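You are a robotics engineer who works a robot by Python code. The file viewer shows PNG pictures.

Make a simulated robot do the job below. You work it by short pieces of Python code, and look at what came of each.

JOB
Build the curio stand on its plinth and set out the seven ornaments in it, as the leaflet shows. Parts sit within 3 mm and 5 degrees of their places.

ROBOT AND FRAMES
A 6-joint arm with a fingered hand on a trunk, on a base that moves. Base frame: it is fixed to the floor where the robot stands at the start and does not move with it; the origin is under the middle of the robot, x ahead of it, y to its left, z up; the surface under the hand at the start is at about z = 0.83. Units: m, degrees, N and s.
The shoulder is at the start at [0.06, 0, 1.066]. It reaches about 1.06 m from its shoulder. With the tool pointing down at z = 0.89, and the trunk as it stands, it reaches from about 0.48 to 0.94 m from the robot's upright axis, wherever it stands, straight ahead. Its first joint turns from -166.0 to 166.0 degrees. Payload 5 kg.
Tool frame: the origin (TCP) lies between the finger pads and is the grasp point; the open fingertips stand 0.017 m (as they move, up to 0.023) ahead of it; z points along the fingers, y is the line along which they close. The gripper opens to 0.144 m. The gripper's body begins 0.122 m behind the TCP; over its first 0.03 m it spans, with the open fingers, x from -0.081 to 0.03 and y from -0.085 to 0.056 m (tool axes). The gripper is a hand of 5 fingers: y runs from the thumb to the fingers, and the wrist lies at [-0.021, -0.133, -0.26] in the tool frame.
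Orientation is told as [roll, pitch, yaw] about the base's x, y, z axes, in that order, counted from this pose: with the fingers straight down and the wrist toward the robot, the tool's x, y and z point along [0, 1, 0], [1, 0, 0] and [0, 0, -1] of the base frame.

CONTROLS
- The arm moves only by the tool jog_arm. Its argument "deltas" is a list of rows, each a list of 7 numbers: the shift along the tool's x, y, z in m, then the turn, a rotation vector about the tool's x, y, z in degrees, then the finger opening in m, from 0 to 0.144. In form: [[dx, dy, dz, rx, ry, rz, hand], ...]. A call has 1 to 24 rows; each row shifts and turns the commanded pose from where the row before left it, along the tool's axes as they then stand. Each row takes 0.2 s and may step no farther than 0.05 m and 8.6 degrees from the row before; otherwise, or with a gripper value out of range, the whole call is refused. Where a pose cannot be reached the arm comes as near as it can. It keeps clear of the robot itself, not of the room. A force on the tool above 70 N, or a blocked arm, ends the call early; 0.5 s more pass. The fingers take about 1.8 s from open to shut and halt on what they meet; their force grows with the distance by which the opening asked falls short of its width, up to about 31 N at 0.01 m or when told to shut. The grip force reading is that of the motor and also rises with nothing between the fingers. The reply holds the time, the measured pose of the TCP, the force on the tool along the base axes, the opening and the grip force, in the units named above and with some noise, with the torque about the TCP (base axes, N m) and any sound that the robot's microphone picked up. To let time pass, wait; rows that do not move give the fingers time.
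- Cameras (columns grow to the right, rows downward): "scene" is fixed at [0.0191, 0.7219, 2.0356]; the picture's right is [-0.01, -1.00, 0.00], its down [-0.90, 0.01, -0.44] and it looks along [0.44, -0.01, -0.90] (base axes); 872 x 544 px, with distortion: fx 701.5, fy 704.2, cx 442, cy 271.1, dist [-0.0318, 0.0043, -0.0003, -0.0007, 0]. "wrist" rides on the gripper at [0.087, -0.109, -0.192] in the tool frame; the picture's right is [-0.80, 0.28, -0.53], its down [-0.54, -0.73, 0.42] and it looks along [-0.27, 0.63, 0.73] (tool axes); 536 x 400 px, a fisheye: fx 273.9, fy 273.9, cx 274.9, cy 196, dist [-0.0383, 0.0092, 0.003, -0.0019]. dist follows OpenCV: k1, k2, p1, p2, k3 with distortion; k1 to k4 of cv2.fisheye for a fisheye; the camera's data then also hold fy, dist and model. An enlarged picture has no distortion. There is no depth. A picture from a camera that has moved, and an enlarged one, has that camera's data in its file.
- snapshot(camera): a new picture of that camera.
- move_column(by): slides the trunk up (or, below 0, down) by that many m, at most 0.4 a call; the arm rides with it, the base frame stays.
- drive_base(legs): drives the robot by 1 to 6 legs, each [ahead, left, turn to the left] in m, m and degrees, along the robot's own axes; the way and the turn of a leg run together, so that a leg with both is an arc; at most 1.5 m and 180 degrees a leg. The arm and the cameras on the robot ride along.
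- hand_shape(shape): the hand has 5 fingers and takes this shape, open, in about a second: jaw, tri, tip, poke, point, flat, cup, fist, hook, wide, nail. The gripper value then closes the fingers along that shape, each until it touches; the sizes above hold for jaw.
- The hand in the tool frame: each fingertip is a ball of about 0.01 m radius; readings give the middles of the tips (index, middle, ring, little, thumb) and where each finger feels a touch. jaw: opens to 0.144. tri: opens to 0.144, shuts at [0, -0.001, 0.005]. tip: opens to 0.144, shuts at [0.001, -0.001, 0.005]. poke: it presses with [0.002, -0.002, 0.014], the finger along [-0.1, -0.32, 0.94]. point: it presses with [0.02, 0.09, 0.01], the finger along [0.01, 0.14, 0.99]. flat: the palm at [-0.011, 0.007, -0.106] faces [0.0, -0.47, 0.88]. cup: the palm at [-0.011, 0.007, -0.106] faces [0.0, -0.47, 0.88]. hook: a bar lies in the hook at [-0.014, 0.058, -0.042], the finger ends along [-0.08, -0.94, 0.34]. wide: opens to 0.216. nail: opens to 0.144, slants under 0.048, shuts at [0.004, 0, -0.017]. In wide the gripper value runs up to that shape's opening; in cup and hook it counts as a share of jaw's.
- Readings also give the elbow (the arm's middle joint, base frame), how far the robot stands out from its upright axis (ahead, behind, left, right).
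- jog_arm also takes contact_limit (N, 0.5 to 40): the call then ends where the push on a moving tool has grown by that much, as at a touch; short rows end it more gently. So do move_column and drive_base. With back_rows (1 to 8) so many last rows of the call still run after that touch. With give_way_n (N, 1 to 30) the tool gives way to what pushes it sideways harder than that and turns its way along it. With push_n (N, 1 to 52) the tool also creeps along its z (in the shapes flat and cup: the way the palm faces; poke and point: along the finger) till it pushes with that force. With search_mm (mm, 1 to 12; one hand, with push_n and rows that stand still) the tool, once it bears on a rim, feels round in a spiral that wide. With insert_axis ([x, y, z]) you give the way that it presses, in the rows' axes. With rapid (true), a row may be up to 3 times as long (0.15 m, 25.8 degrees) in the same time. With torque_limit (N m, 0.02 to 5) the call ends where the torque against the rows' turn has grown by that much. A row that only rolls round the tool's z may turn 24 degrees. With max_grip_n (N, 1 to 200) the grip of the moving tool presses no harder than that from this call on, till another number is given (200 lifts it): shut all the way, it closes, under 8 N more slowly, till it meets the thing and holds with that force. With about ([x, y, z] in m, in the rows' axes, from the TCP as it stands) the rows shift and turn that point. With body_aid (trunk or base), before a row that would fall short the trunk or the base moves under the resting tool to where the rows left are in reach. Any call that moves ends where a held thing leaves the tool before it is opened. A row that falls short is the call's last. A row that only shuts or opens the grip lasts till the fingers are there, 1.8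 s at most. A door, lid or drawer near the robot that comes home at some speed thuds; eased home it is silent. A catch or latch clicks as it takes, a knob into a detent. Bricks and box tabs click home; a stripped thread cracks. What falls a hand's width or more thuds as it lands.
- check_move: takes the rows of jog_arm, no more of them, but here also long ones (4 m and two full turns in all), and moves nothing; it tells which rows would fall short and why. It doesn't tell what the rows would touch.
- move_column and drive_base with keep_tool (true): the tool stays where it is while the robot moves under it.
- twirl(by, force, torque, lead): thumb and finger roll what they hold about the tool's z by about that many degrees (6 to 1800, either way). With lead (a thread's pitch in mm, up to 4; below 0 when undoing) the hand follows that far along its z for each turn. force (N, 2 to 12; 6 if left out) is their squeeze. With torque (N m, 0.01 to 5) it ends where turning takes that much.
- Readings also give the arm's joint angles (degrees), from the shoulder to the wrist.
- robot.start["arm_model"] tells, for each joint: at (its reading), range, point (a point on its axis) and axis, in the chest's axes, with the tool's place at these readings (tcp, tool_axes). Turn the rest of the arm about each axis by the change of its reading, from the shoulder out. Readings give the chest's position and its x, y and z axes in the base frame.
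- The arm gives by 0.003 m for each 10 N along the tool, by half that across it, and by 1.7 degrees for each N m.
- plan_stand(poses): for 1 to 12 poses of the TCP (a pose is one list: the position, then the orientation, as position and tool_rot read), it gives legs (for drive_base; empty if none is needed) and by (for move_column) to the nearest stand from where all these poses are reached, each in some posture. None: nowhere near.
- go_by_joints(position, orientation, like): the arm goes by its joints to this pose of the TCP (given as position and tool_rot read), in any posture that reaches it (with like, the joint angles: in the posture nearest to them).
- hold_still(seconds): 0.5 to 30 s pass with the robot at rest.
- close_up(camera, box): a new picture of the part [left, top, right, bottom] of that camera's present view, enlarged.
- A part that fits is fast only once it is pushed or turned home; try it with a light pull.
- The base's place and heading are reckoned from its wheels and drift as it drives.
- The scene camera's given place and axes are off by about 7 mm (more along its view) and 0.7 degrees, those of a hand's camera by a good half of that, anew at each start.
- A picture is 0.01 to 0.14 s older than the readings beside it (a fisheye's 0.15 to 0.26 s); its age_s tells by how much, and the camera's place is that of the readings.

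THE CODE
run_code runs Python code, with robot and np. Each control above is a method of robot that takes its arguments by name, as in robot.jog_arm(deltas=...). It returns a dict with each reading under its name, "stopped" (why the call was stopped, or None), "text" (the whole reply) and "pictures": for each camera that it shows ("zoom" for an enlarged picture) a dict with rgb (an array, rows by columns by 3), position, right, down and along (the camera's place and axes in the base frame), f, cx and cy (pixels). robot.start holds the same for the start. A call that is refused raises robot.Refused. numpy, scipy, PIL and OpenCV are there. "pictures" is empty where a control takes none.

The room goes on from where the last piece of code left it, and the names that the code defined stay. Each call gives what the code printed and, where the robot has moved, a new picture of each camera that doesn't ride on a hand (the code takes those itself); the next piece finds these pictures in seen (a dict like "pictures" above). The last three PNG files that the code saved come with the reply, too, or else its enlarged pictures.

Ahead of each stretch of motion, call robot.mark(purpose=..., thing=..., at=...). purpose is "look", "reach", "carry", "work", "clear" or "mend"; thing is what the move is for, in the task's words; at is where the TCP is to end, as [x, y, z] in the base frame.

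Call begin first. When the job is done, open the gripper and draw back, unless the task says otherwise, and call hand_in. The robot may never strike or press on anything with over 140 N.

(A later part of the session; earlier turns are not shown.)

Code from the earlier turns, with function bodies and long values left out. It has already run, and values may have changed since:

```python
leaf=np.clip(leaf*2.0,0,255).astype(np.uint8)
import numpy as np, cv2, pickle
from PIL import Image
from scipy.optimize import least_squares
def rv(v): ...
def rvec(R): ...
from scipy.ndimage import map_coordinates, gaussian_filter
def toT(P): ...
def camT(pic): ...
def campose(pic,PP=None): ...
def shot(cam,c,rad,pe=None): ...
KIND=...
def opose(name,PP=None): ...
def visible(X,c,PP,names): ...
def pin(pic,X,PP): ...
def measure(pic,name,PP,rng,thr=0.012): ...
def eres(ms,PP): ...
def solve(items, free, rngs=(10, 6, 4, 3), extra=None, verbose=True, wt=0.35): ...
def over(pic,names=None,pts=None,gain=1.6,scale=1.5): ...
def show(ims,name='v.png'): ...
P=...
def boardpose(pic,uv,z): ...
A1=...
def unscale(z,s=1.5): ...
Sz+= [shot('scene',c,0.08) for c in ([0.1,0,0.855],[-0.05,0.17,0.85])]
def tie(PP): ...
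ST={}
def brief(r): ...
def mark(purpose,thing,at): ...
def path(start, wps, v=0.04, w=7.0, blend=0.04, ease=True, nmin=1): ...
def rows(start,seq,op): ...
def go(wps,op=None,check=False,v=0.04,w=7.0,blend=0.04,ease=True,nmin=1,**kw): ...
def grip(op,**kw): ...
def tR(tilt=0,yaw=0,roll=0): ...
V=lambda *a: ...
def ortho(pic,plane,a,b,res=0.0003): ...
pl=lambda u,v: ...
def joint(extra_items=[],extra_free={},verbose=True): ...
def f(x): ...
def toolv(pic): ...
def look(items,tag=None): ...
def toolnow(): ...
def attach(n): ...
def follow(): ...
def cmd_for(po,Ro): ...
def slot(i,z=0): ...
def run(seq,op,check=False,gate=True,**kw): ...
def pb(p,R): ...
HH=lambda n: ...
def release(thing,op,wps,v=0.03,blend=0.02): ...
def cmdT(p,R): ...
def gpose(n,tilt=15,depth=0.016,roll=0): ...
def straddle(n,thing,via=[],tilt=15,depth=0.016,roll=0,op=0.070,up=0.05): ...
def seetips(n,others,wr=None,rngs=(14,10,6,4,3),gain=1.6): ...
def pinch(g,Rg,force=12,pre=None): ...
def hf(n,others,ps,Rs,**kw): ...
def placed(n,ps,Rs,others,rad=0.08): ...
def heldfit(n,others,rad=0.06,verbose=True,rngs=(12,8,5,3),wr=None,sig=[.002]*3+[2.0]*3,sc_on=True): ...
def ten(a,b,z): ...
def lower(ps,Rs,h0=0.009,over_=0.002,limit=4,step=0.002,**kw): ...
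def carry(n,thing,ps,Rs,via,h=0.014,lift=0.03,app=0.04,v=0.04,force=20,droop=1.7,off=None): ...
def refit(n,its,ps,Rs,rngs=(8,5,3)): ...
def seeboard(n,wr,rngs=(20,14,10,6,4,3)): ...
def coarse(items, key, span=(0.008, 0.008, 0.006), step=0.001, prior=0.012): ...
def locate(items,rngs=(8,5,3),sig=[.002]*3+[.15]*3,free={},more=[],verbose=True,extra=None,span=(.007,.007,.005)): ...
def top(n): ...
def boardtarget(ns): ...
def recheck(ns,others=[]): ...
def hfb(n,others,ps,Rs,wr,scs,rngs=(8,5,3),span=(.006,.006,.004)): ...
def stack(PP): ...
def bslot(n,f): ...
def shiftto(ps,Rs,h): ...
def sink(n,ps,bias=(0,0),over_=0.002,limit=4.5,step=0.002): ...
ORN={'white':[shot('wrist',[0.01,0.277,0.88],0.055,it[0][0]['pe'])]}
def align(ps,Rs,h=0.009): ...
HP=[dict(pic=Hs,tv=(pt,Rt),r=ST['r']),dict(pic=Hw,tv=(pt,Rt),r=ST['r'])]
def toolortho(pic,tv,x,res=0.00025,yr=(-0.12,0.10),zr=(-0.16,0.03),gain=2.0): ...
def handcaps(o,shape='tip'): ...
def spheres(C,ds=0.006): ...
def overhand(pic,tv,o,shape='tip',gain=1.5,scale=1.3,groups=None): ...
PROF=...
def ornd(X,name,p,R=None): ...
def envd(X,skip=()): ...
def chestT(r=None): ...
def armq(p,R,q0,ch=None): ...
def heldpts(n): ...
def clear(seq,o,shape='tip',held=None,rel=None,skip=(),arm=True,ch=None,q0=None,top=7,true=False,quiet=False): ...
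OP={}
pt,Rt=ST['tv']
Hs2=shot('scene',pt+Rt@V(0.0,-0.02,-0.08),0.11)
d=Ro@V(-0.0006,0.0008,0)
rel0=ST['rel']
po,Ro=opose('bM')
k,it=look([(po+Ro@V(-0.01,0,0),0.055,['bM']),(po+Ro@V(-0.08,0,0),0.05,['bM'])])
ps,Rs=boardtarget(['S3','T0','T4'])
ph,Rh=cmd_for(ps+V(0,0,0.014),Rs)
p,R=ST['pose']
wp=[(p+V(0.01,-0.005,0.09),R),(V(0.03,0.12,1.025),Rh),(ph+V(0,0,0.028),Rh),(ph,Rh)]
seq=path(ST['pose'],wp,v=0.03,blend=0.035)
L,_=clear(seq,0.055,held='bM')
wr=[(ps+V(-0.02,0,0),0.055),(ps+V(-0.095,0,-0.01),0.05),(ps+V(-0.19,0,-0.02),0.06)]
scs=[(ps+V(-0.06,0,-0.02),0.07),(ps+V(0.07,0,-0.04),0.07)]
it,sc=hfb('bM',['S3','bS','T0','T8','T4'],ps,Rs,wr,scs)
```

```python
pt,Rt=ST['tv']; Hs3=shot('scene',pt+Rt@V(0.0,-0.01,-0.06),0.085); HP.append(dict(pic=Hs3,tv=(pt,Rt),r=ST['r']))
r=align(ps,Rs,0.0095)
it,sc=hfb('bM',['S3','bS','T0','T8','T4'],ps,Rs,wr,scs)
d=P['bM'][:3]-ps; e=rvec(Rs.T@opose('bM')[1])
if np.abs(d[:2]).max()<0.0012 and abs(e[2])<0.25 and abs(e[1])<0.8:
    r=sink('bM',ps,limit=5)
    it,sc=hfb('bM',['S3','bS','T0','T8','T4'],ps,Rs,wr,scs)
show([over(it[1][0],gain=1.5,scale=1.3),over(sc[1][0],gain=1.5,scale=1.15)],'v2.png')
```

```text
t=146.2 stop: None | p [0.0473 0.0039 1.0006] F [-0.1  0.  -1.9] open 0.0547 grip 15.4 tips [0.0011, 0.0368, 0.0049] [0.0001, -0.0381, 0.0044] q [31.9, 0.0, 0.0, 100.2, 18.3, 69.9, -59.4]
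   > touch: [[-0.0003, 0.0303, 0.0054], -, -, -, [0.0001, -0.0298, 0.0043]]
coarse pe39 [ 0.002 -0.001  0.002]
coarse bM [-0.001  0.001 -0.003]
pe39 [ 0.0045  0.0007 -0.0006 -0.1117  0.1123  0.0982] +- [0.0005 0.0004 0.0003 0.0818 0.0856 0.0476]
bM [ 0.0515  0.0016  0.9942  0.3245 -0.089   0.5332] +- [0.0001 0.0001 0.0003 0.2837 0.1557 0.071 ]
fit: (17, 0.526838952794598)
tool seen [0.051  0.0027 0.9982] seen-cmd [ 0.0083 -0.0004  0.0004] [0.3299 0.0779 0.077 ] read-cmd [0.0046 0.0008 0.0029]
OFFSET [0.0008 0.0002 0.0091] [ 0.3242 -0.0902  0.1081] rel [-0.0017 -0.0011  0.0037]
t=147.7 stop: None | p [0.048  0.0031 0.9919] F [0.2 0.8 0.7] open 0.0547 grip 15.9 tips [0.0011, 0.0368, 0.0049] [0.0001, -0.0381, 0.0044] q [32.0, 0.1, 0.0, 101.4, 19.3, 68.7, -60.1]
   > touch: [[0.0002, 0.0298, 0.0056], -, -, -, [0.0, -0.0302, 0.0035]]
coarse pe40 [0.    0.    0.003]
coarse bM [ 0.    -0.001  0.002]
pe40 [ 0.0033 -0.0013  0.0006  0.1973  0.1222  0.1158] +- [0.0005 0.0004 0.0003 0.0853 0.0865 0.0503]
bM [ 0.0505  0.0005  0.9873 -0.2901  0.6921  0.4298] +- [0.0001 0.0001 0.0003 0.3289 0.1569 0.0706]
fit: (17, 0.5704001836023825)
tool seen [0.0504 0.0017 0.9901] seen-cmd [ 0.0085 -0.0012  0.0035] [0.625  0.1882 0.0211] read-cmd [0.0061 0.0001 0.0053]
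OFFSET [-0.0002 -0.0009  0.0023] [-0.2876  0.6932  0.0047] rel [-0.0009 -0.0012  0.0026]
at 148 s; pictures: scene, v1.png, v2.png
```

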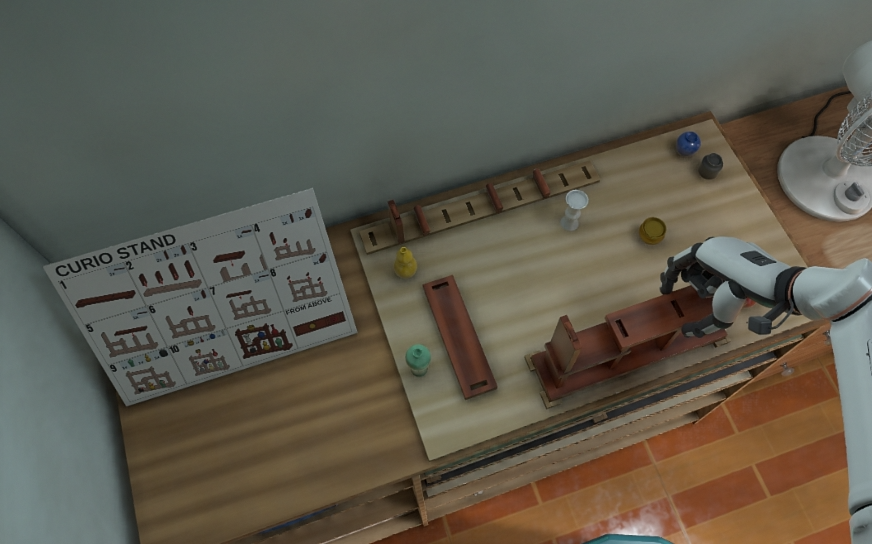

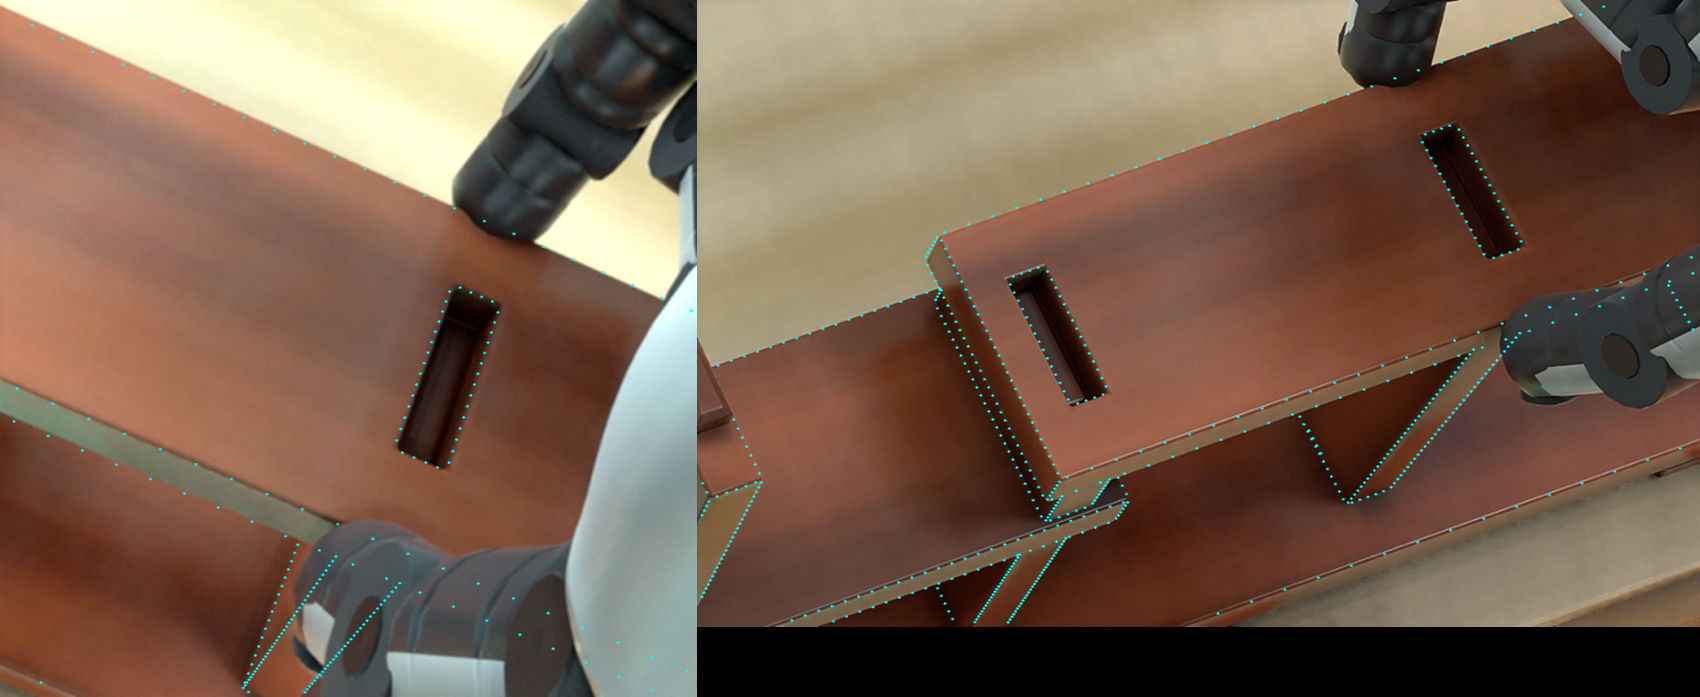

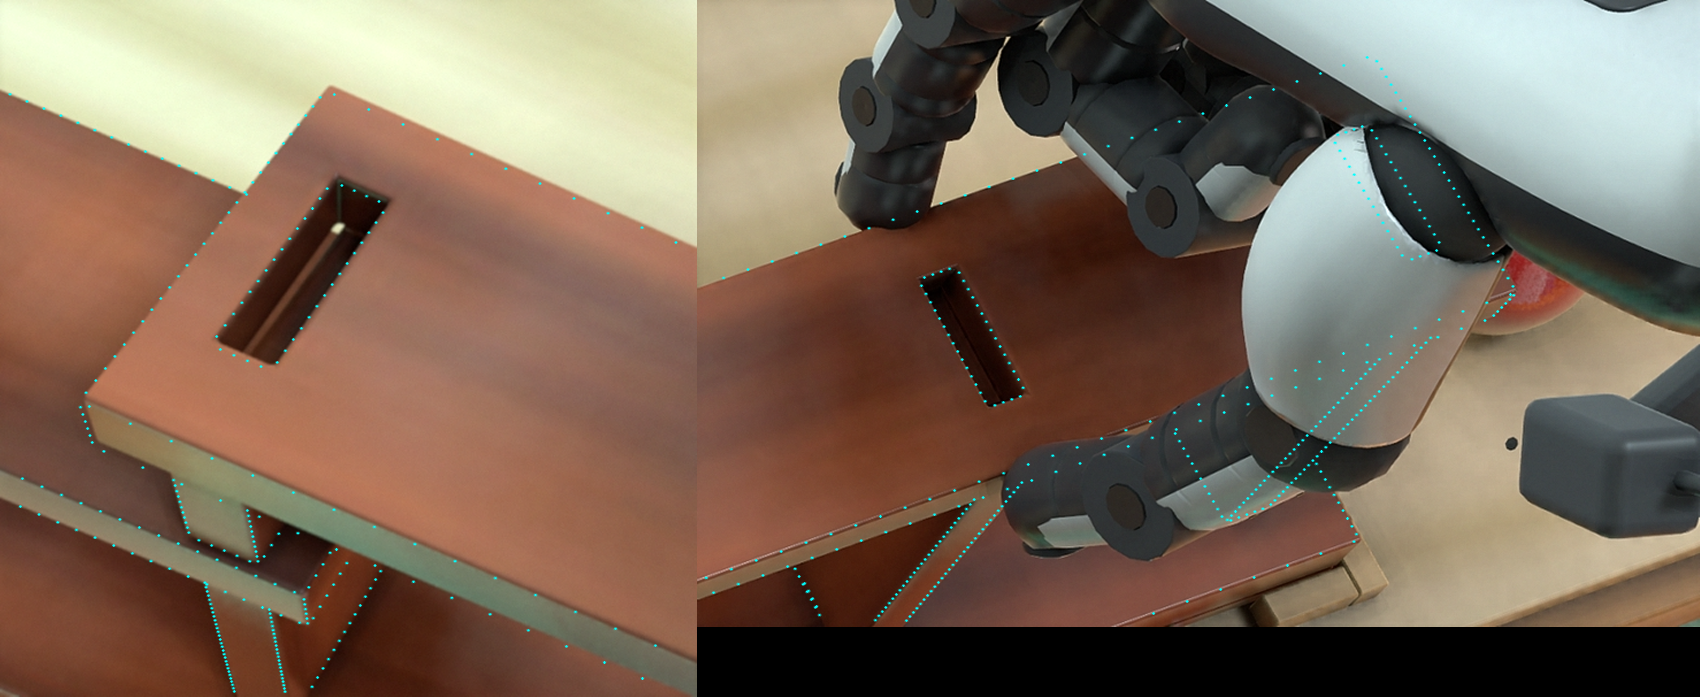

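```python
k=it[0][0]['pe']
za=shot('wrist',ps+V(-0.10,-0.012,-0.008),0.03,k); zb=shot('scene',ps+V(-0.10,-0.008,-0.008),0.035)
best=None
for tl in (0.7,1.5,2.2):
    P['bM']=np.r_[ps+V(0,-0.0005,0.002+0.001*(tl-0.7)),0,tl,0.43]
    solve(it+sc+[(za,['bM','S3','bS']),(zb,['bM','S3','bS'])],{k:(None,[.001]*3+[.1]*3),'bM':(None,[.002]*3+[1.5]*3)},rngs=(10,6,4,3))
show([over(za,gain=2,scale=1.3),over(zb,gain=2.2,scale=1.2)],'v1.png')
```

```text
pe40 [ 0.0035 -0.0018  0.0004  0.3103  0.1519  0.1091] +- [0.0003 0.0003 0.0003 0.0646 0.0645 0.0406]
bM [0.0505 0.0005 0.9873 0.1112 0.6245 0.3706] +- [0.0001 0.0001 0.0002 0.2481 0.132  0.0576]
fit: (23, 0.6585959047075383)
pe40 [ 0.0036 -0.0022  0.0002  0.3998  0.1697  0.1053] +- [0.0003 0.0003 0.0003 0.0645 0.0642 0.0403]
bM [0.0506 0.0006 0.9871 0.0798 0.7887 0.4004] +- [0.0001 0.0001 0.0002 0.2335 0.1284 0.0559]
fit: (23, 0.6258703420194351)
pe40 [ 0.0037 -0.0025  0.      0.4631  0.181   0.1032] +- [0.0003 0.0003 0.0003 0.0642 0.064  0.0402]
bM [0.0506 0.0006 0.987  0.1845 0.8629 0.3953] +- [0.0001 0.0001 0.0002 0.2294 0.1262 0.0573]
fit: (23, 0.6309956578094936)
at 148 s; pictures: v1.png
```

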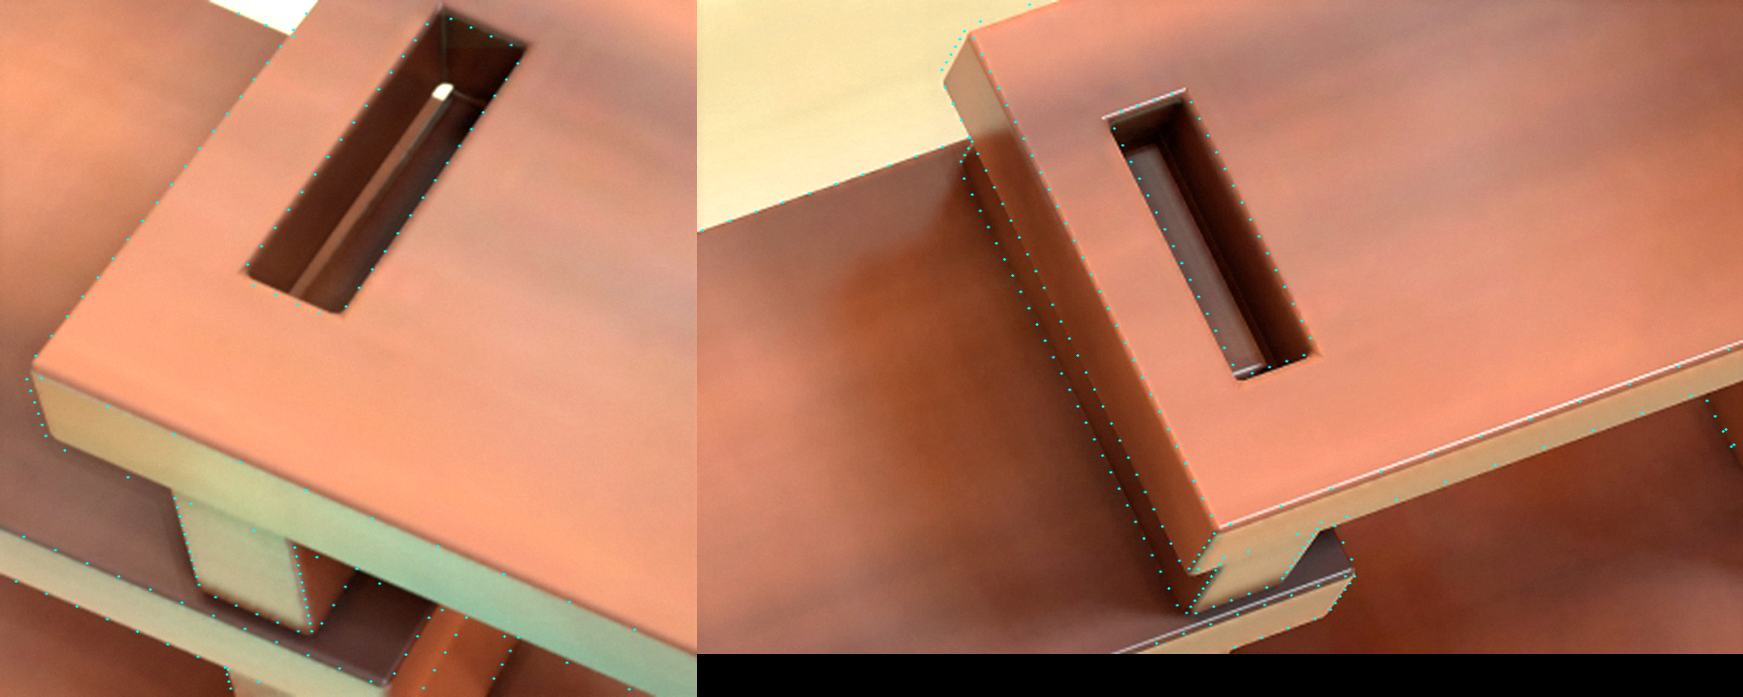

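```python
p,R=ST['pose']
seq=[(p+V(0,0.0006,0.001),R),(p+V(0,0.0012,0.001),R),(p+V(0,0.0012,0),R),(p+V(0,0.0012,-0.0012),R),(p+V(0,0.0012,-0.0024),R)]
r=run(seq,0.0,contact_limit=6)
ST['offR']=V(0.3,0.1,0.05)
it,sc=hfb('bM',['S3','bS','T0','T8','T4'],ps,Rs,wr,scs)
k=it[0][0]['pe']
za=shot('wrist',ps+V(-0.10,-0.012,-0.008),0.03,k); zb=shot('scene',ps+V(-0.10,-0.008,-0.008),0.035)
show([over(za,gain=2,scale=1.3),over(zb,gain=2.2,scale=1.2)],'v1.png')
```

```text
t=148.8 stop: None | p [0.0467 0.0044 0.9896] F [0.6 0.1 3.2] open 0.0547 grip 16.0 tips [0.0011, 0.0368, 0.0049] [0.0001, -0.0381, 0.0044] q [31.8, 0.1, 0.0, 101.4, 19.3, 68.4, -59.9]
   > touch: [[-0.0004, 0.0299, 0.0051], -, -, -, [0.0007, -0.0297, 0.0036]]
coarse pe41 [0.    0.    0.001]
coarse bM [ 0.     0.    -0.001]
pe41 [ 0.0054  0.0008  0.0002 -0.0776  0.0845  0.1069] +- [0.0005 0.0004 0.0003 0.0832 0.0871 0.0481]
bM [ 0.0508  0.0018  0.985  -0.0828  0.1048  0.3436] +- [0.0001 0.0001 0.0003 0.283  0.152  0.0656]
fit: (17, 0.41092170008598217)
tool seen [0.0503 0.0029 0.9884] seen-cmd [ 0.0084 -0.0012  0.0042] [0.323  0.0652 0.0322] read-cmd [0.0048 0.0003 0.0054]
OFFSET [ 0.0002  0.0004 -0.    ] [-0.0824  0.1051 -0.0816] rel [-0.0015 -0.0011  0.0031]
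at 149 s; pictures: scene, v1.png
```

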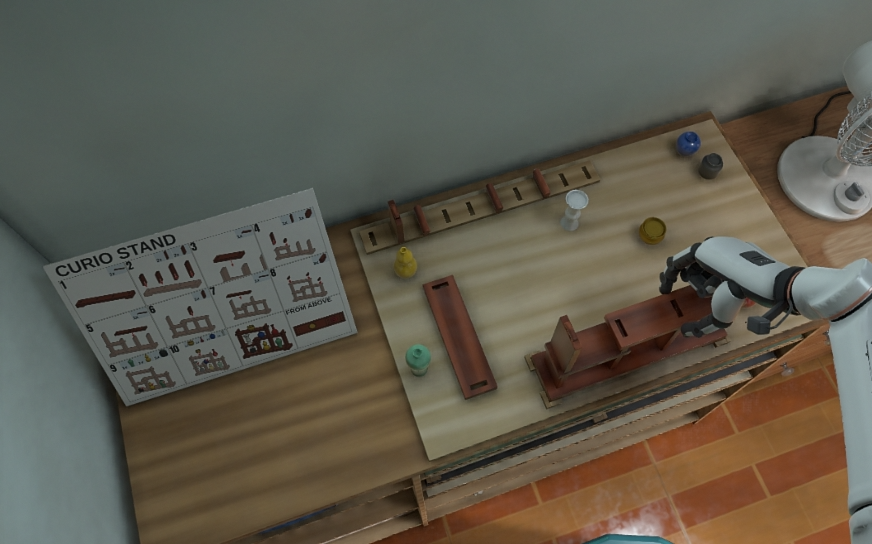

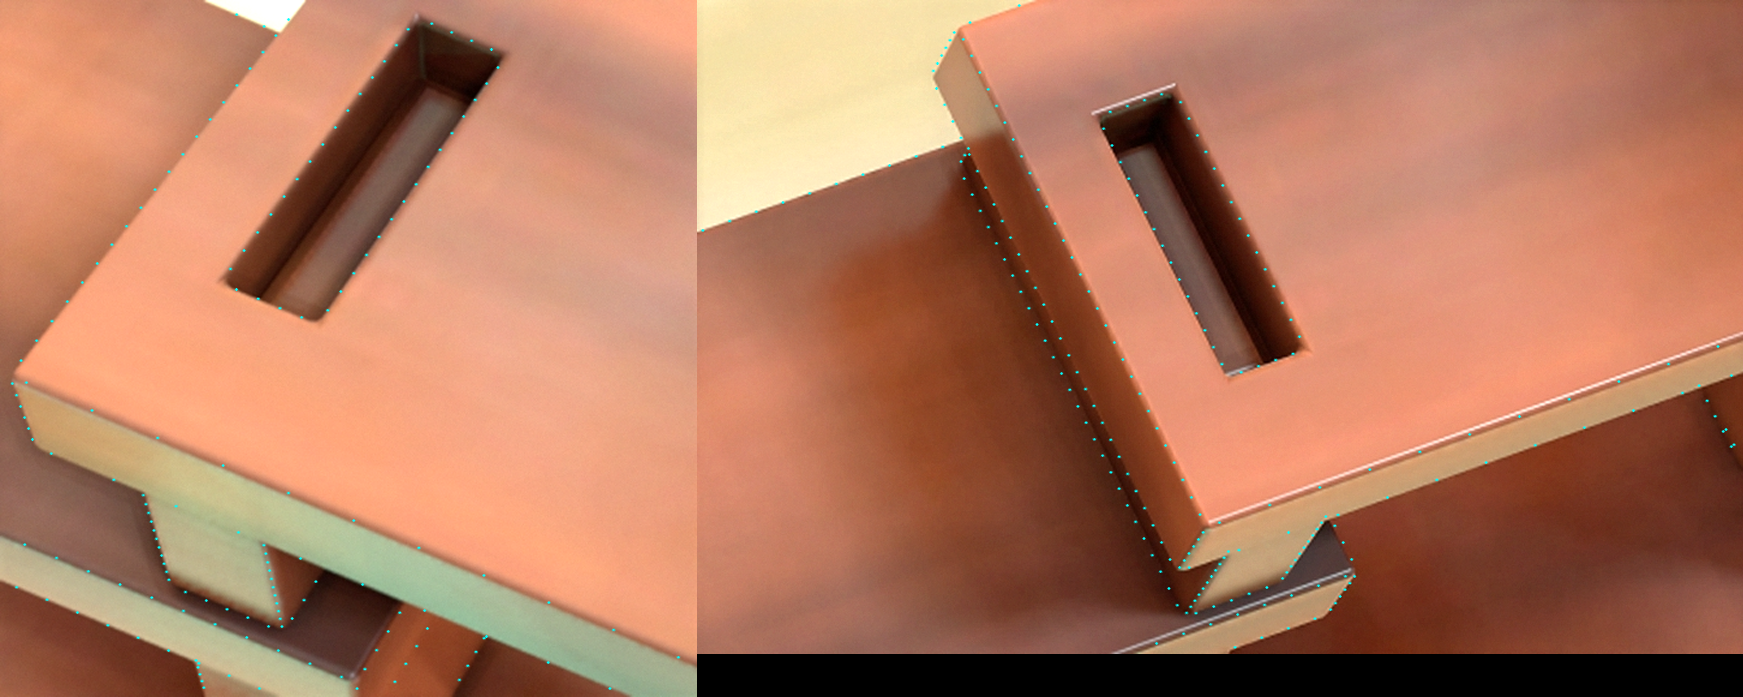

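```python
P['bM'][3:5]=0
LF=np.array(Image.fromarray(leaf[1090:1600,1200:2400]).resize((1800,765),Image.LANCZOS))
a=100.5;t=5.75;w=27.8;e=14.1;bw=30;H1_=70.1+13.8;H2_=110.3+13.8;H3_=H2_+70.1+13.8
cp=[((-172.7,-42,0),(71,554)),((172.7,-42,0),(759,631)),((172.7,42,0),(825,577))]
for i,(A_,B_,C_) in enumerate([((114,549),(140,552),(184,517)),((314,571),(340,574),(384,540)),((514,594),(540,597),(583,562)),((712,615),(738,618),(782,584))]):
    u=(i-1.5)*a; cp+=[((u-t,-w,0),A_),((u+t,-w,0),B_),((u+t,w,0),C_)]
for (u0,u1,z),pp in [((-1.5*a-e,.5*a+e,H3_),[(95,158),(551,208),(598,171)]),((-.5*a-e,1.5*a+e,H2_),[(297,341),(750,391),(798,352)]),((-1.5*a-e,-.5*a+e,H1_),[(96,392),(351,420),(399,382)])]:
    cp+=[((u0,-bw,z),pp[0]),((u1,-bw,z),pp[1]),((u1,bw,z),pp[2])]
X3=np.array([c[0] for c in cp]);U2=np.array([c[1] for c in cp],float)
A=np.linalg.lstsq(np.c_[X3,np.ones(len(X3))],U2,rcond=None)[0]
def lp(X,x): return (np.c_[X,np.ones(len(X))]@x[:8].reshape(4,2))/(1+X@x[8:11]*1e-4)[:,None]
s=least_squares(lambda x:np.r_[(lp(X3,x)-U2).ravel(),x[8:11]*1.0],np.r_[A.ravel(),0,0,0]); LX=s.x; print(LX,np.abs(s.fun).max(),np.std(s.fun))
GOAL={'black':(-a,0,0),'gourd':(0,0,0),'green':(a,0,0),'white':(-a,0,H1_),'blue':(0,0,H2_),'red':(a,0,H2_),'gold':(-a/2,0,H3_)}
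def revmask(projf,prof,shape,sc=1):
    pr=np.array(prof,float); zz=np.linspace(0,pr[-1,0],70); rr=np.interp(zz,pr[:,0],pr[:,1]); an=np.linspace(0,6.283,48); m=np.zeros(shape[:2],np.uint8); prev=None
    for z,r_ in zip(zz,rr):
        uv=projf(np.stack([r_*np.cos(an),r_*np.sin(an),0*an+z],-1)); uv=np.round(((uv+.5)*sc-.5)*8).astype(np.int32)
        cv2.fillPoly(m,[cv2.convexHull(uv if prev is None else np.r_[uv,prev])],255,cv2.LINE_8,3); prev=uv
    return m,prev/8
def drawrev(im,projf,prof,sc=1,col=(0,255,255)):
    m,rim=revmask(projf,prof,im.shape,sc); cs=cv2.findContours(m,cv2.RETR_LIST,cv2.CHAIN_APPROX_NONE)[0]
    for c in cs:
        for q in c[::4,0]: cv2.circle(im,(int(q[0]),int(q[1])),1,col,-1)
    for q in rim: cv2.circle(im,(int(q[0]),int(q[1])),1,(255,0,255),-1)
im=cv2.resize(LF[:,:880],None,fx=2,fy=2,interpolation=cv2.INTER_CUBIC)
for n,g in GOAL.items(): drawrev(im,lambda X:lp(X+np.array(g),LX),PROF[n],2)
show(im[120:1260,330:1480],'v1.png')
```

```text
[  1.9897   0.2262   0.8044  -0.6275  -0.0143  -1.8764 449.1997 566.5101   0.1026   0.0563  -0.0421] 2.6265116011799137 1.0088339307581844
at 149 s; pictures: v1.png
```

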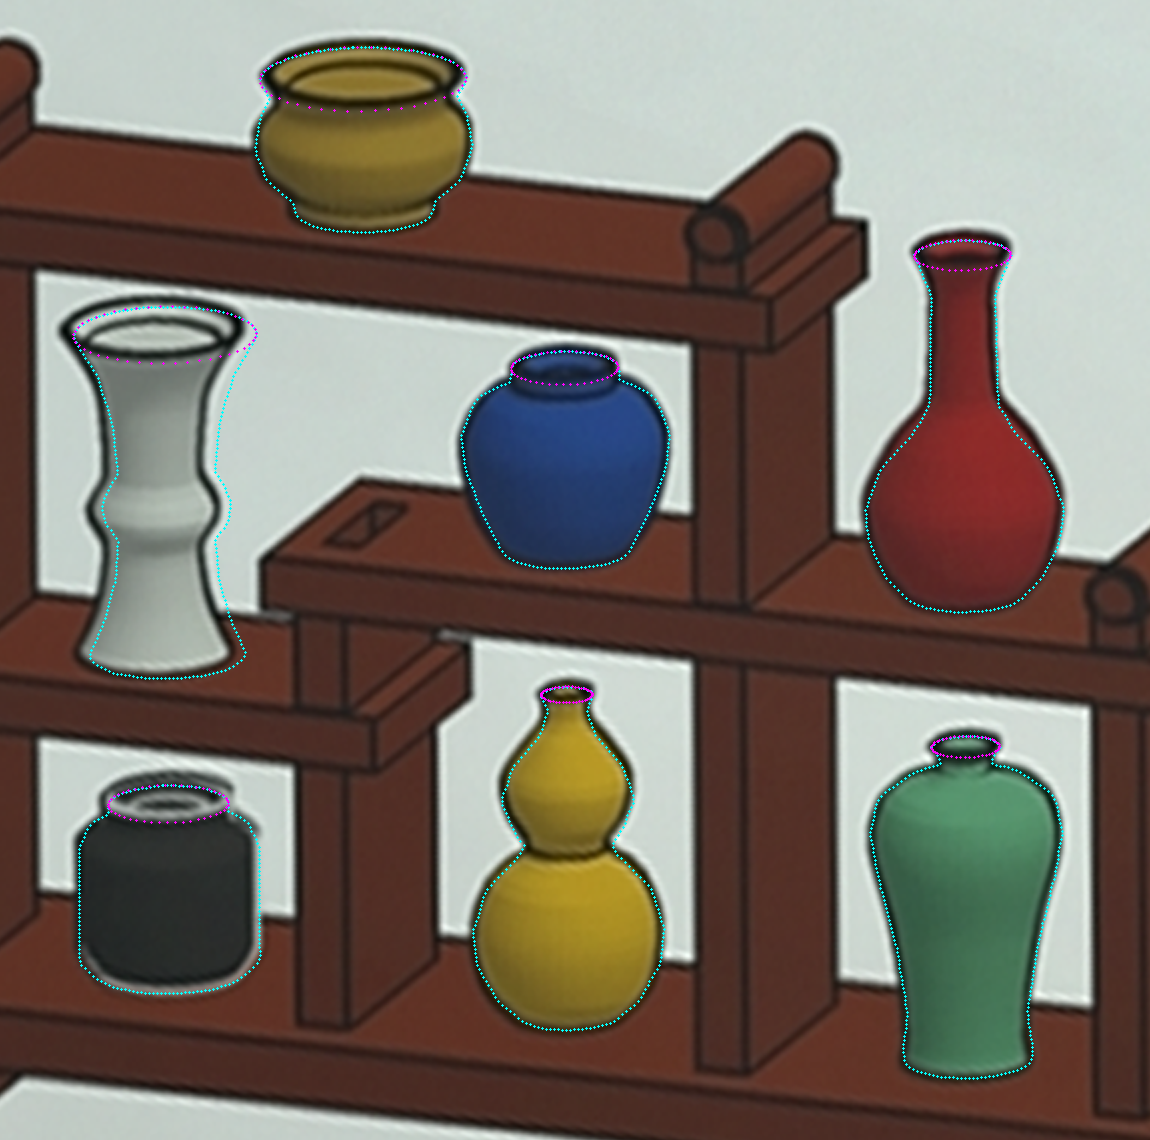

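```python
GOAL['white']=(-104.0,0,H1_)
lib=r'''
from scipy.ndimage import distance_transform_edt
from scipy.spatial import cKDTree
def opts(pic,n,x):
    pr=np.array(PROF[n],float)/1000; R=rv([x[3],x[4],0]); p=x[:3]
    m,_=revmask(lambda X:pin(pic,X/1000@R.T+p,P)[0],PROF[n],pic['rgb'].shape)
    cs=cv2.findContours(m,cv2.RETR_EXTERNAL,cv2.CHAIN_APPROX_NONE)[0]
    if not cs: return None
    c=max(cs,key=len)[:,0].astype(float); N=len(c); st=max(1,N//90); k=max(4,st); i=np.arange(0,N,st)
    t=c[(i+k)%N]-c[(i-k)%N]; t/=np.linalg.norm(t,axis=1,keepdims=True)+1e-9
    zz=np.linspace(0,pr[-1,0],160); rr=np.interp(zz,pr[:,0],pr[:,1]); an=np.linspace(0,6.283,240)
    L=np.stack([rr[:,None]*np.cos(an),rr[:,None]*np.sin(an),zz[:,None]+0*an],-1).reshape(-1,3); uv=pin(pic,L@R.T+p,P)[0]
    nn=np.stack([-t[:,1],t[:,0]],-1); q=np.clip(np.round(c[i]+3*nn).astype(int),0,np.array(m.shape[::-1])-1); nn[m[q[:,1],q[:,0]]>0]*=-1
    j=cKDTree(uv).query(c[i]+nn*2)[1]; Lp=L[j]
    a=np.linspace(0,6.283,30,endpoint=False); rim=np.stack([pr[-1,1]*np.cos(a),pr[-1,1]*np.sin(a),0*a+pr[-1,0]],-1); ur=pin(pic,rim@R.T+p,P)[0]
    tr=np.roll(ur,-1,0)-np.roll(ur,1,0); tr/=np.linalg.norm(tr,axis=1,keepdims=True)
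    Lp=np.r_[Lp,rim]; nn=np.r_[nn,np.stack([-tr[:,1],tr[:,0]],-1)]; X=Lp@R.T+p; uv=pin(pic,X,P)[0]; h,w=m.shape
    ok=(uv[:,0]>4)&(uv[:,0]<w-5)&(uv[:,1]>4)&(uv[:,1]<h-5)&visible(X,campose(pic)[0],P,[b for b in KIND if b in P])
    if 'hand' in pic:
        S_,tv=pic['hand']; C_=S_[:,:3]@tv[1].T+tv[0]; cam=campose(pic)[0]; D=X-cam; dl=np.linalg.norm(D,axis=1); D/=dl[:,None]
        s=(C_-cam)@D.T; dist=np.sqrt(np.maximum(((C_-cam)**2).sum(1)[:,None]-s**2,0))
        ok&=~((dist<S_[:,3:4]+0.001)&(s<dl[None]+0.03)).any(0)
    return Lp[ok],nn[ok],uv[ok]
def omeas(pic,n,x,rng):
    o=opts(pic,n,x)
    if o is None or len(o[0])==0: return None
    Lp,nn,uv=o
    if 'L' not in pic: pic['L']=gaussian_filter(np.log(pic['rgb'].astype(np.float32)+12),(0.7,0.7,0))
    t=np.stack([-nn[:,1],nn[:,0]],-1); k=np.arange(-rng-2,rng+2.01,0.5); pr=0
    for a in (-2,-1,0,1,2):
        q=uv[:,None]+nn[:,None]*k[None,:,None]+a*t[:,None]
        pr=pr+np.stack([map_coordinates(pic['L'][...,c],[q[...,1],q[...,0]],order=1,mode='nearest') for c in range(3)],-1)/5
    d=np.gradient(pr,0.5,axis=1); dm=d.mean(-1,keepdims=True); g=np.sqrt(dm[...,0]**2+6*((d-dm)**2).mean(-1))
    pk=np.zeros_like(g,bool); pk[:,1:-1]=(g[:,1:-1]>=g[:,:-2])&(g[:,1:-1]>g[:,2:]); pk&=(np.abs(k)<=rng)[None]
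    sc=np.where(pk,g*np.exp(-0.5*(k/(0.9*rng))**2),0); j=sc.argmax(1); ok=sc[np.arange(len(j)),j]>0.012
    return Lp[ok],nn[ok],(uv+nn*k[j][:,None])[ok],len(Lp)
def ofit(n,pics,x0,sig,rngs=(3,2,1.2,0.8),verbose=True):
    # rngs in mm; x = u,v,z,rx,ry ; a common outline offset (mm) is fitted too
    x0=np.r_[x0,0.]; sig=np.r_[sig,0.5]; y=np.zeros(6)
    for rg in rngs:
        x=x0+y*sig; ms=[]
        for pic in pics:
            pc,Rc=campose(pic); s=pic['f']/((x[:3]-pc)@Rc[:,2])/1000; m=omeas(pic,n,x,max(rg*s,2.5))
            if m: ms.append((pic,s,*m))
        def f(y):
            x=x0+y*sig; R=rv([x[3],x[4],0])
            return np.concatenate([(((pin(pic,L@R.T+x[:3],P)[0]-m)*nn).sum(1)/s+x[5]*(np.abs(L[:,2]-PROF[n][-1][0]/1000)>1e-6)) for pic,s,L,nn,m,_ in ms])
        for _ in range(3):
            e=f(y); w=1.0/np.sqrt(1+(e/max(rg/3,0.3))**2); J=np.stack([(f(y+1e-3*np.eye(6)[i])-e)/1e-3 for i in range(6)],1)*w[:,None]
            H=J.T@J+np.eye(6); y=y-np.linalg.solve(H,J.T@(e*w)+y)
    x=x0+y*sig
    if verbose: print(n,x,'+-',np.sqrt(np.diag(np.linalg.inv(H)))*sig,'med',round(float(np.median(np.abs(f(y)))),2),[(len(m[2]),m[-1]) for m in ms])
    return x[:5]
def oover(pic,xs,gain=1.5,scale=1.0,names=[]):
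    im=over(pic,names,gain=gain,scale=scale)
    for n,x in xs.items():
        o=opts(pic,n,x)
        if o:
            for a in o[2]: cv2.circle(im,tuple(np.round(((a+.5)*scale-.5)*16).astype(int).tolist()),16,(255,0,255) if n in('green','blue','white','black') else (0,255,255),-1,cv2.LINE_AA,4)
    return im
'''
import inspect
lib=r'''
def revmask(projf,prof,shape,sc=1):
    pr=np.array(prof,float); zz=np.linspace(0,pr[-1,0],70); rr=np.interp(zz,pr[:,0],pr[:,1]); an=np.linspace(0,6.283,48); m=np.zeros(shape[:2],np.uint8); prev=None
    for z,r_ in zip(zz,rr):
        uv=projf(np.stack([r_*np.cos(an),r_*np.sin(an),0*an+z],-1)); uv=np.round(((uv+.5)*sc-.5)*8).astype(np.int32)
        cv2.fillPoly(m,[cv2.convexHull(uv if prev is None else np.r_[uv,prev])],255,cv2.LINE_8,3); prev=uv
    return m,prev/8
'''+lib
open('lib6.py','w').write(lib); exec(lib)
ims=[];OX={}
for n in OP:
    pics=[shot('scene',OP[n]+V(0,0,0.035),0.065)] if n!='red' else [Sz[6]]
    if n=='white': pics+=ORN['white']
    if n=='gourd': pics+=[A1[0]]
    OX[n]=ofit(n,pics,np.r_[OP[n],0,0],[.005,.005,0,0,0],rngs=(7,5,3,2,1.2)); OP[n]=OX[n][:3]
    im=oover(pics[0],{n:OX[n]},gain=1.7); c=pin(pics[0],(OP[n]+V(0,0,0.035))[None],P)[0][0].astype(int); im=np.pad(im,((300,300),(300,300),(0,0)))
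    ims.append(im[c[1]+100:c[1]+500,c[0]+160:c[0]+440])
show(ims,'v1.png')
```

```text
gourd [-0.3284  0.2843  0.8365  0.      0.      0.0074] +- [0.0001 0.0002 0.     0.     0.     0.1124] med 0.4 [(128, 131), (115, 126)]
green [-0.3657  0.0927  0.8365  0.      0.     -0.2752] +- [0.0001 0.0002 0.     0.     0.     0.1104] med 0.18 [(131, 132)]
white [0.0084 0.277  0.8365 0.     0.     0.1749] +- [0.0001 0.0001 0.     0.     0.     0.1308] med 0.17 [(124, 124), (125, 125)]
gold [ 0.1425  0.196   0.8365  0.      0.     -0.2348] +- [0.0002 0.0002 0.     0.     0.     0.1847] med 0.2 [(121, 121)]
blue [ 0.3039  0.3542  0.8365  0.      0.     -0.2568] +- [0.0002 0.0002 0.     0.     0.     0.1258] med 0.41 [(133, 133)]
black [ 0.3247  0.2927  0.8365  0.      0.     -0.0659] +- [0.0002 0.0002 0.     0.     0.     0.1284] med 0.34 [(132, 132)]
red [ 0.2451  0.0182  0.8365  0.      0.     -0.3225] +- [0.0002 0.0002 0.     0.     0.     0.2108] med 0.37 [(102, 114)]
at 149 s; pictures: v1.png
```

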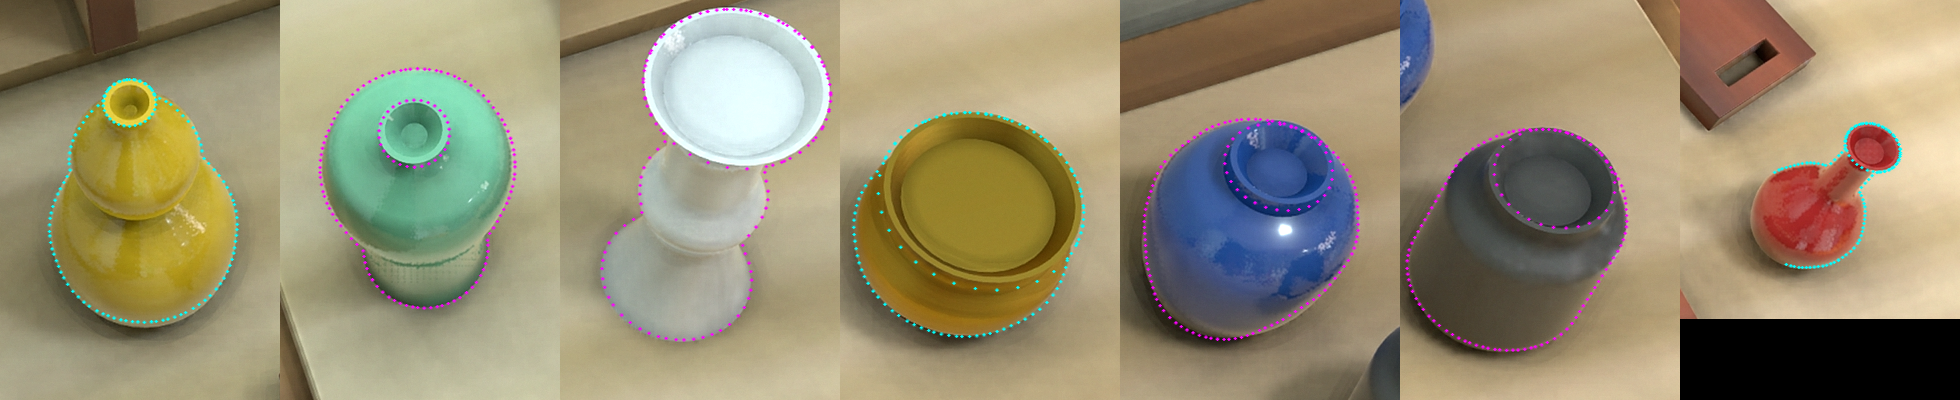

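```python
PROF['gold']=[(0,15.5),(4,16.5),(10,22.5),(17,25.0),(25,23.7),(30,21),(36,23)]
PROF['green']=[(0,15),(4,15),(12,14),(30,16.3),(48,20.2),(60,22.2),(68,20.7),(74,13.7),(77,5.7),(80,5.7),(83.5,7.3)]
PROF['blue']=[(0,14.5),(10,19.2),(22,23.2),(30,24),(38,21.2),(43,12.5),(48.5,11.8)]
PROF['black']=[(0,18),(3,20.8),(32,20.8),(37,18.8),(39,14),(43.5,14)]
PROF['white'][-1]=(85,21.0); PROF['red'][-1]=(90,10.8); PROF['gourd'][-1]=(85.5,5.7)
open('lib6.py','a').write('\nPROF=%r\nGOAL=%r\n'%(PROF,GOAL))
q0=np.array([-20,45,55,-30,40,20.])
for tilt,roll,depth in [(10,0,0.010),(10,15,0.010),(10,25,0.010),(9,20,0.008),(10,35,0.010)]:
    g,Rg=gpose('M1',tilt,depth,roll); print(tilt,roll); clear([(g+V(0,0,0.04),Rg),(g,Rg)],0.066,true=True,q0=q0,top=5)
for lean in (35,45):
    Rg=tR(0,90.3,lean*-1); print('across',Rg[:,2],Rg[:,0]); g=P['M1'][:3]+V(0,0,0.055)-Rg@V(0,0,0.005); clear([(g+V(0,0,0.04),Rg),(g,Rg)],0.03,true=True,q0=np.array([0,45,55,40,60,-100.]),top=5)
```

```text
10 0
CLEAR mm: thumb/gourd 2@1, thumb/M1 4@1, index/M1 5@1, index/wall 8@0, middle/M1 25@1 | rows 2
   q min [-17.  60.  12. -32.  58.   0.   0.] max [-16.5  65.8  26.  -31.1  67.3   5.9   8.8] end [-17.  60.  26. -31.  58.   6.   0.]
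10 15
CLEAR mm: thumb/M1 4@1, index/M1 5@1, thumb/gourd 7@1, index/wall 7@0, arm/T8 20@1 | rows 2
   q min [-11.  53.  31.  -9.  45.  -1.   0.] max [-11.3  54.7  39.8  -5.7  52.9   0.1   0. ] end [-11.  53.  40.  -6.  45.   0.   0.]
10 25
CLEAR mm: thumb/M1 4@1, arm/T8 5@1, index/M1 5@1, index/wall 7@0, thumb/gourd 8@1 | rows 2
   q min [ -8.  52.  38.   9.  41. -10.   0.] max [-7.9 52.2 44.5 14.1 47.2 -8.4  0. ] end [ -8.  52.  44.  14.  41. -10.   0.]
9 20
CLEAR mm: thumb/M1 4@1, index/M1 5@1, index/wall 6@0, thumb/gourd 9@1, arm/T8 12@1 | rows 2
   q min [-10.  53.  31.  -1.  45.  -4.   0.] max [-9.5 55.1 39.5  2.5 53.2 -4.4  0. ] end [-10.  53.  39.   3.  45.  -4.   0.]
10 35
CLEAR mm: arm/T8 -9@1, thumb/M1 4@1, index/M1 5@1, index/wall 6@0, thumb/gourd 10@1 | rows 2
   q min [ -5.  52.  42.  28.  41. -23.   0.] max [ -4.8  52.2  47.2  33.7  45.5 -18.7   0. ] end [ -5.  52.  47.  34.  41. -23.   0.]
across [-0.003   0.5736 -0.8192] [ 0.0043 -0.8191 -0.5736]
CLEAR mm: arm/T8 -11@1, thumb/M1 9@1, index/M1 9@1, middle/M1 22@1, thumb/C2 28@1 | rows 2
   q min [  -7.   58.   25.   16.   71. -123.   10.] max [  -7.4   61.2   25.    18.    73.8 -121.7   20.8] end [  -7.   61.   25.   18.   71. -123.   10.]
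across [-0.0037  0.7071 -0.7071] [ 0.0037 -0.7071 -0.7071]
CLEAR mm: arm/T8 4@1, thumb/M1 9@1, index/M1 9@1, middle/M1 21@1, thumb/C2 28@1 | rows 2
   q min [  -8.   51.   40.   28.   53. -135.    0.] max [  -7.7   51.6   45.7   33.2   58.  -131.1    0. ] end [  -8.   51.   46.   33.   53. -135.    0.]
at 149 s; pictures: none, as the robot has not moved
```

```python
p,R=ST['pose']; ST['off'][2]=0.001
r=release('middle board',0.072,[(p+V(0,0,0.045),R)])
ST['off']=V(0.0045,0.0005,0.0); ST['offR']=V(0.1,0.05,0.1)
g,Rg=gpose('M1',9.5,0.010,14); mark('reach','medium upright',g); gc,Rc_=cmdT(g,Rg); p,R=ST['pose']
wp=[(p+V(-0.05,0.13,0.03),R),(V(-0.24,0.32,1.0),Rc_),(gc+V(0,-0.003,0.055),Rc_),(gc+V(0,-0.001,0.03),Rc_)]
seq=path(ST['pose'],wp,blend=0.03)
L,_=clear(seq,0.066); go(wp,0.066,check=True,blend=0.03)
```

```text
t=152.2 stop: None | p [0.046  0.0046 1.0325] F [1.1 0.4 0.7] open 0.0719 grip 0.0 tips [0.0008, 0.0453, 0.0064] [-0.0003, -0.0476, 0.0033] q [31.6, -0.2, 0.0, 96.0, 15.4, 74.1, -57.5]
CLEAR mm: thumb/M1 7@16, index/wall 8@16, index/M1 16@16, thumb/gourd 18@16, arm/T8 30@16, thumb/bM 31@0, palm/wall 34@16 | rows 17
   q min [-12.   1.  29. -11.  51. -56.   0.] max [30.4 55.5 94.6 15.  73.5 -0.4  0. ] end [-12.  55.  32. -10.  53.  -0.   0.]
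17 every row is in reach
fingertips at the last pose, as now bent (base frame): [[0.726, 0.815, 0.942], [0.677, 0.767, 1.0], [0.68, 0.742, 1.004], [0.683, 0.723, 1.01], [0.638, 0.784, 0.928]]
at 152 s; pictures: scene
```

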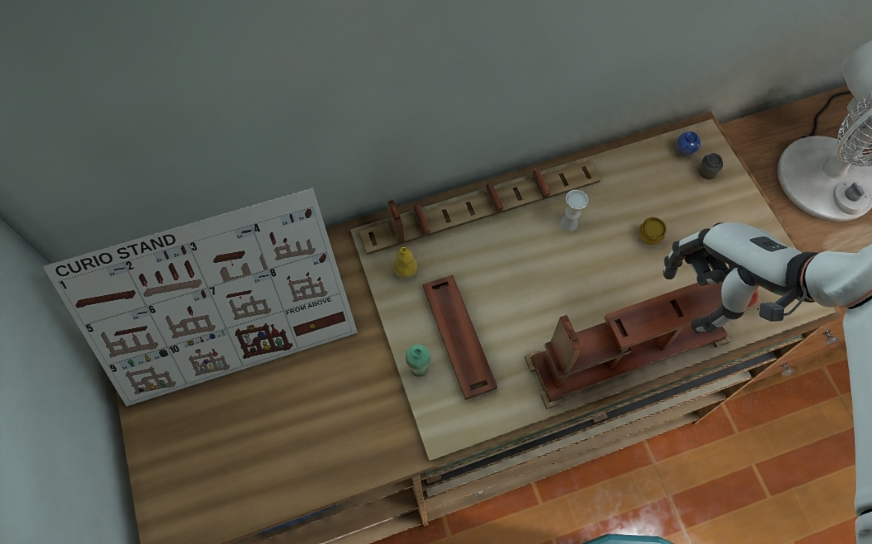

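```python
r=run(seq,0.066); print(toT(r['chest position'])[1]+r['stands out'][0])
it=seetips('M1',[],wr=[(P['M1'][:3]+V(0,0,0.04),0.06,['M1']),(V(-0.28,0.21,0.85),0.05,['bL'])],rngs=(8,5,3))
k=it[0][0]['pe']; zg=shot('wrist',OP['gourd']+V(0,0,0.05),0.055,k); zg['hand']=(spheres(handcaps(0.066))[0],ST['tv'])
ofit('gourd',[zg],OX['gourd'],[.003,.003,0,0,0])
show(oover(zg,{'gourd':OX['gourd']},scale=1.4),'v2.png')
gc,_=cmdT(g,Rg); p,R=ST['pose']; print(gc-p)
seq=path((p,R),[(gc+V(0,0,0.02),R),(gc,R)],v=0.008,blend=0.004,ease=False); clear(seq,0.066)
```

```text
t=156.7 stop: None | p [-0.3172  0.3664  0.9398] F [ 0.5 -0.7  0.6] open 0.0658 grip 0.1 tips [0.0001, 0.0431, 0.0065] [0.0003, -0.0449, 0.0039] q [-11.5, 54.5, 0.0, 31.4, -10.6, 53.6, -0.6]
0.4350855984187326
coarse pe42 [0.001 0.002 0.   ]
pe42 [ 0.0007  0.0026 -0.0006  0.1296  0.014   0.2288] +- [0.0006 0.0007 0.0004 0.1341 0.1241 0.0822]
fit: [('M1', 68, 202, 0.45), ('bL', 73, 85, 0.36)]
tool seen [-0.3164  0.367   0.9365] seen-cmd [0.0053 0.0021 0.0007] [0.1448 0.0498 0.0374] read-cmd [0.0045 0.0015 0.0039]
tips [[ 0.0004  0.0438  0.0917]
 [ 0.0007 -0.0434  0.0797]]
Traceback (most recent call last):
  File "code73", line 5, in <module>
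    ofit('gourd',[zg],OX['gourd'],[.003,.003,0,0,0])
    ~~~~^^^^^^^^^^^^^^^^^^^^^^^^^^^^^^^^^^^^^^^^^^^^
ValueError: need at least one array to concatenate
at 157 s; pictures: scene, v1.png
```

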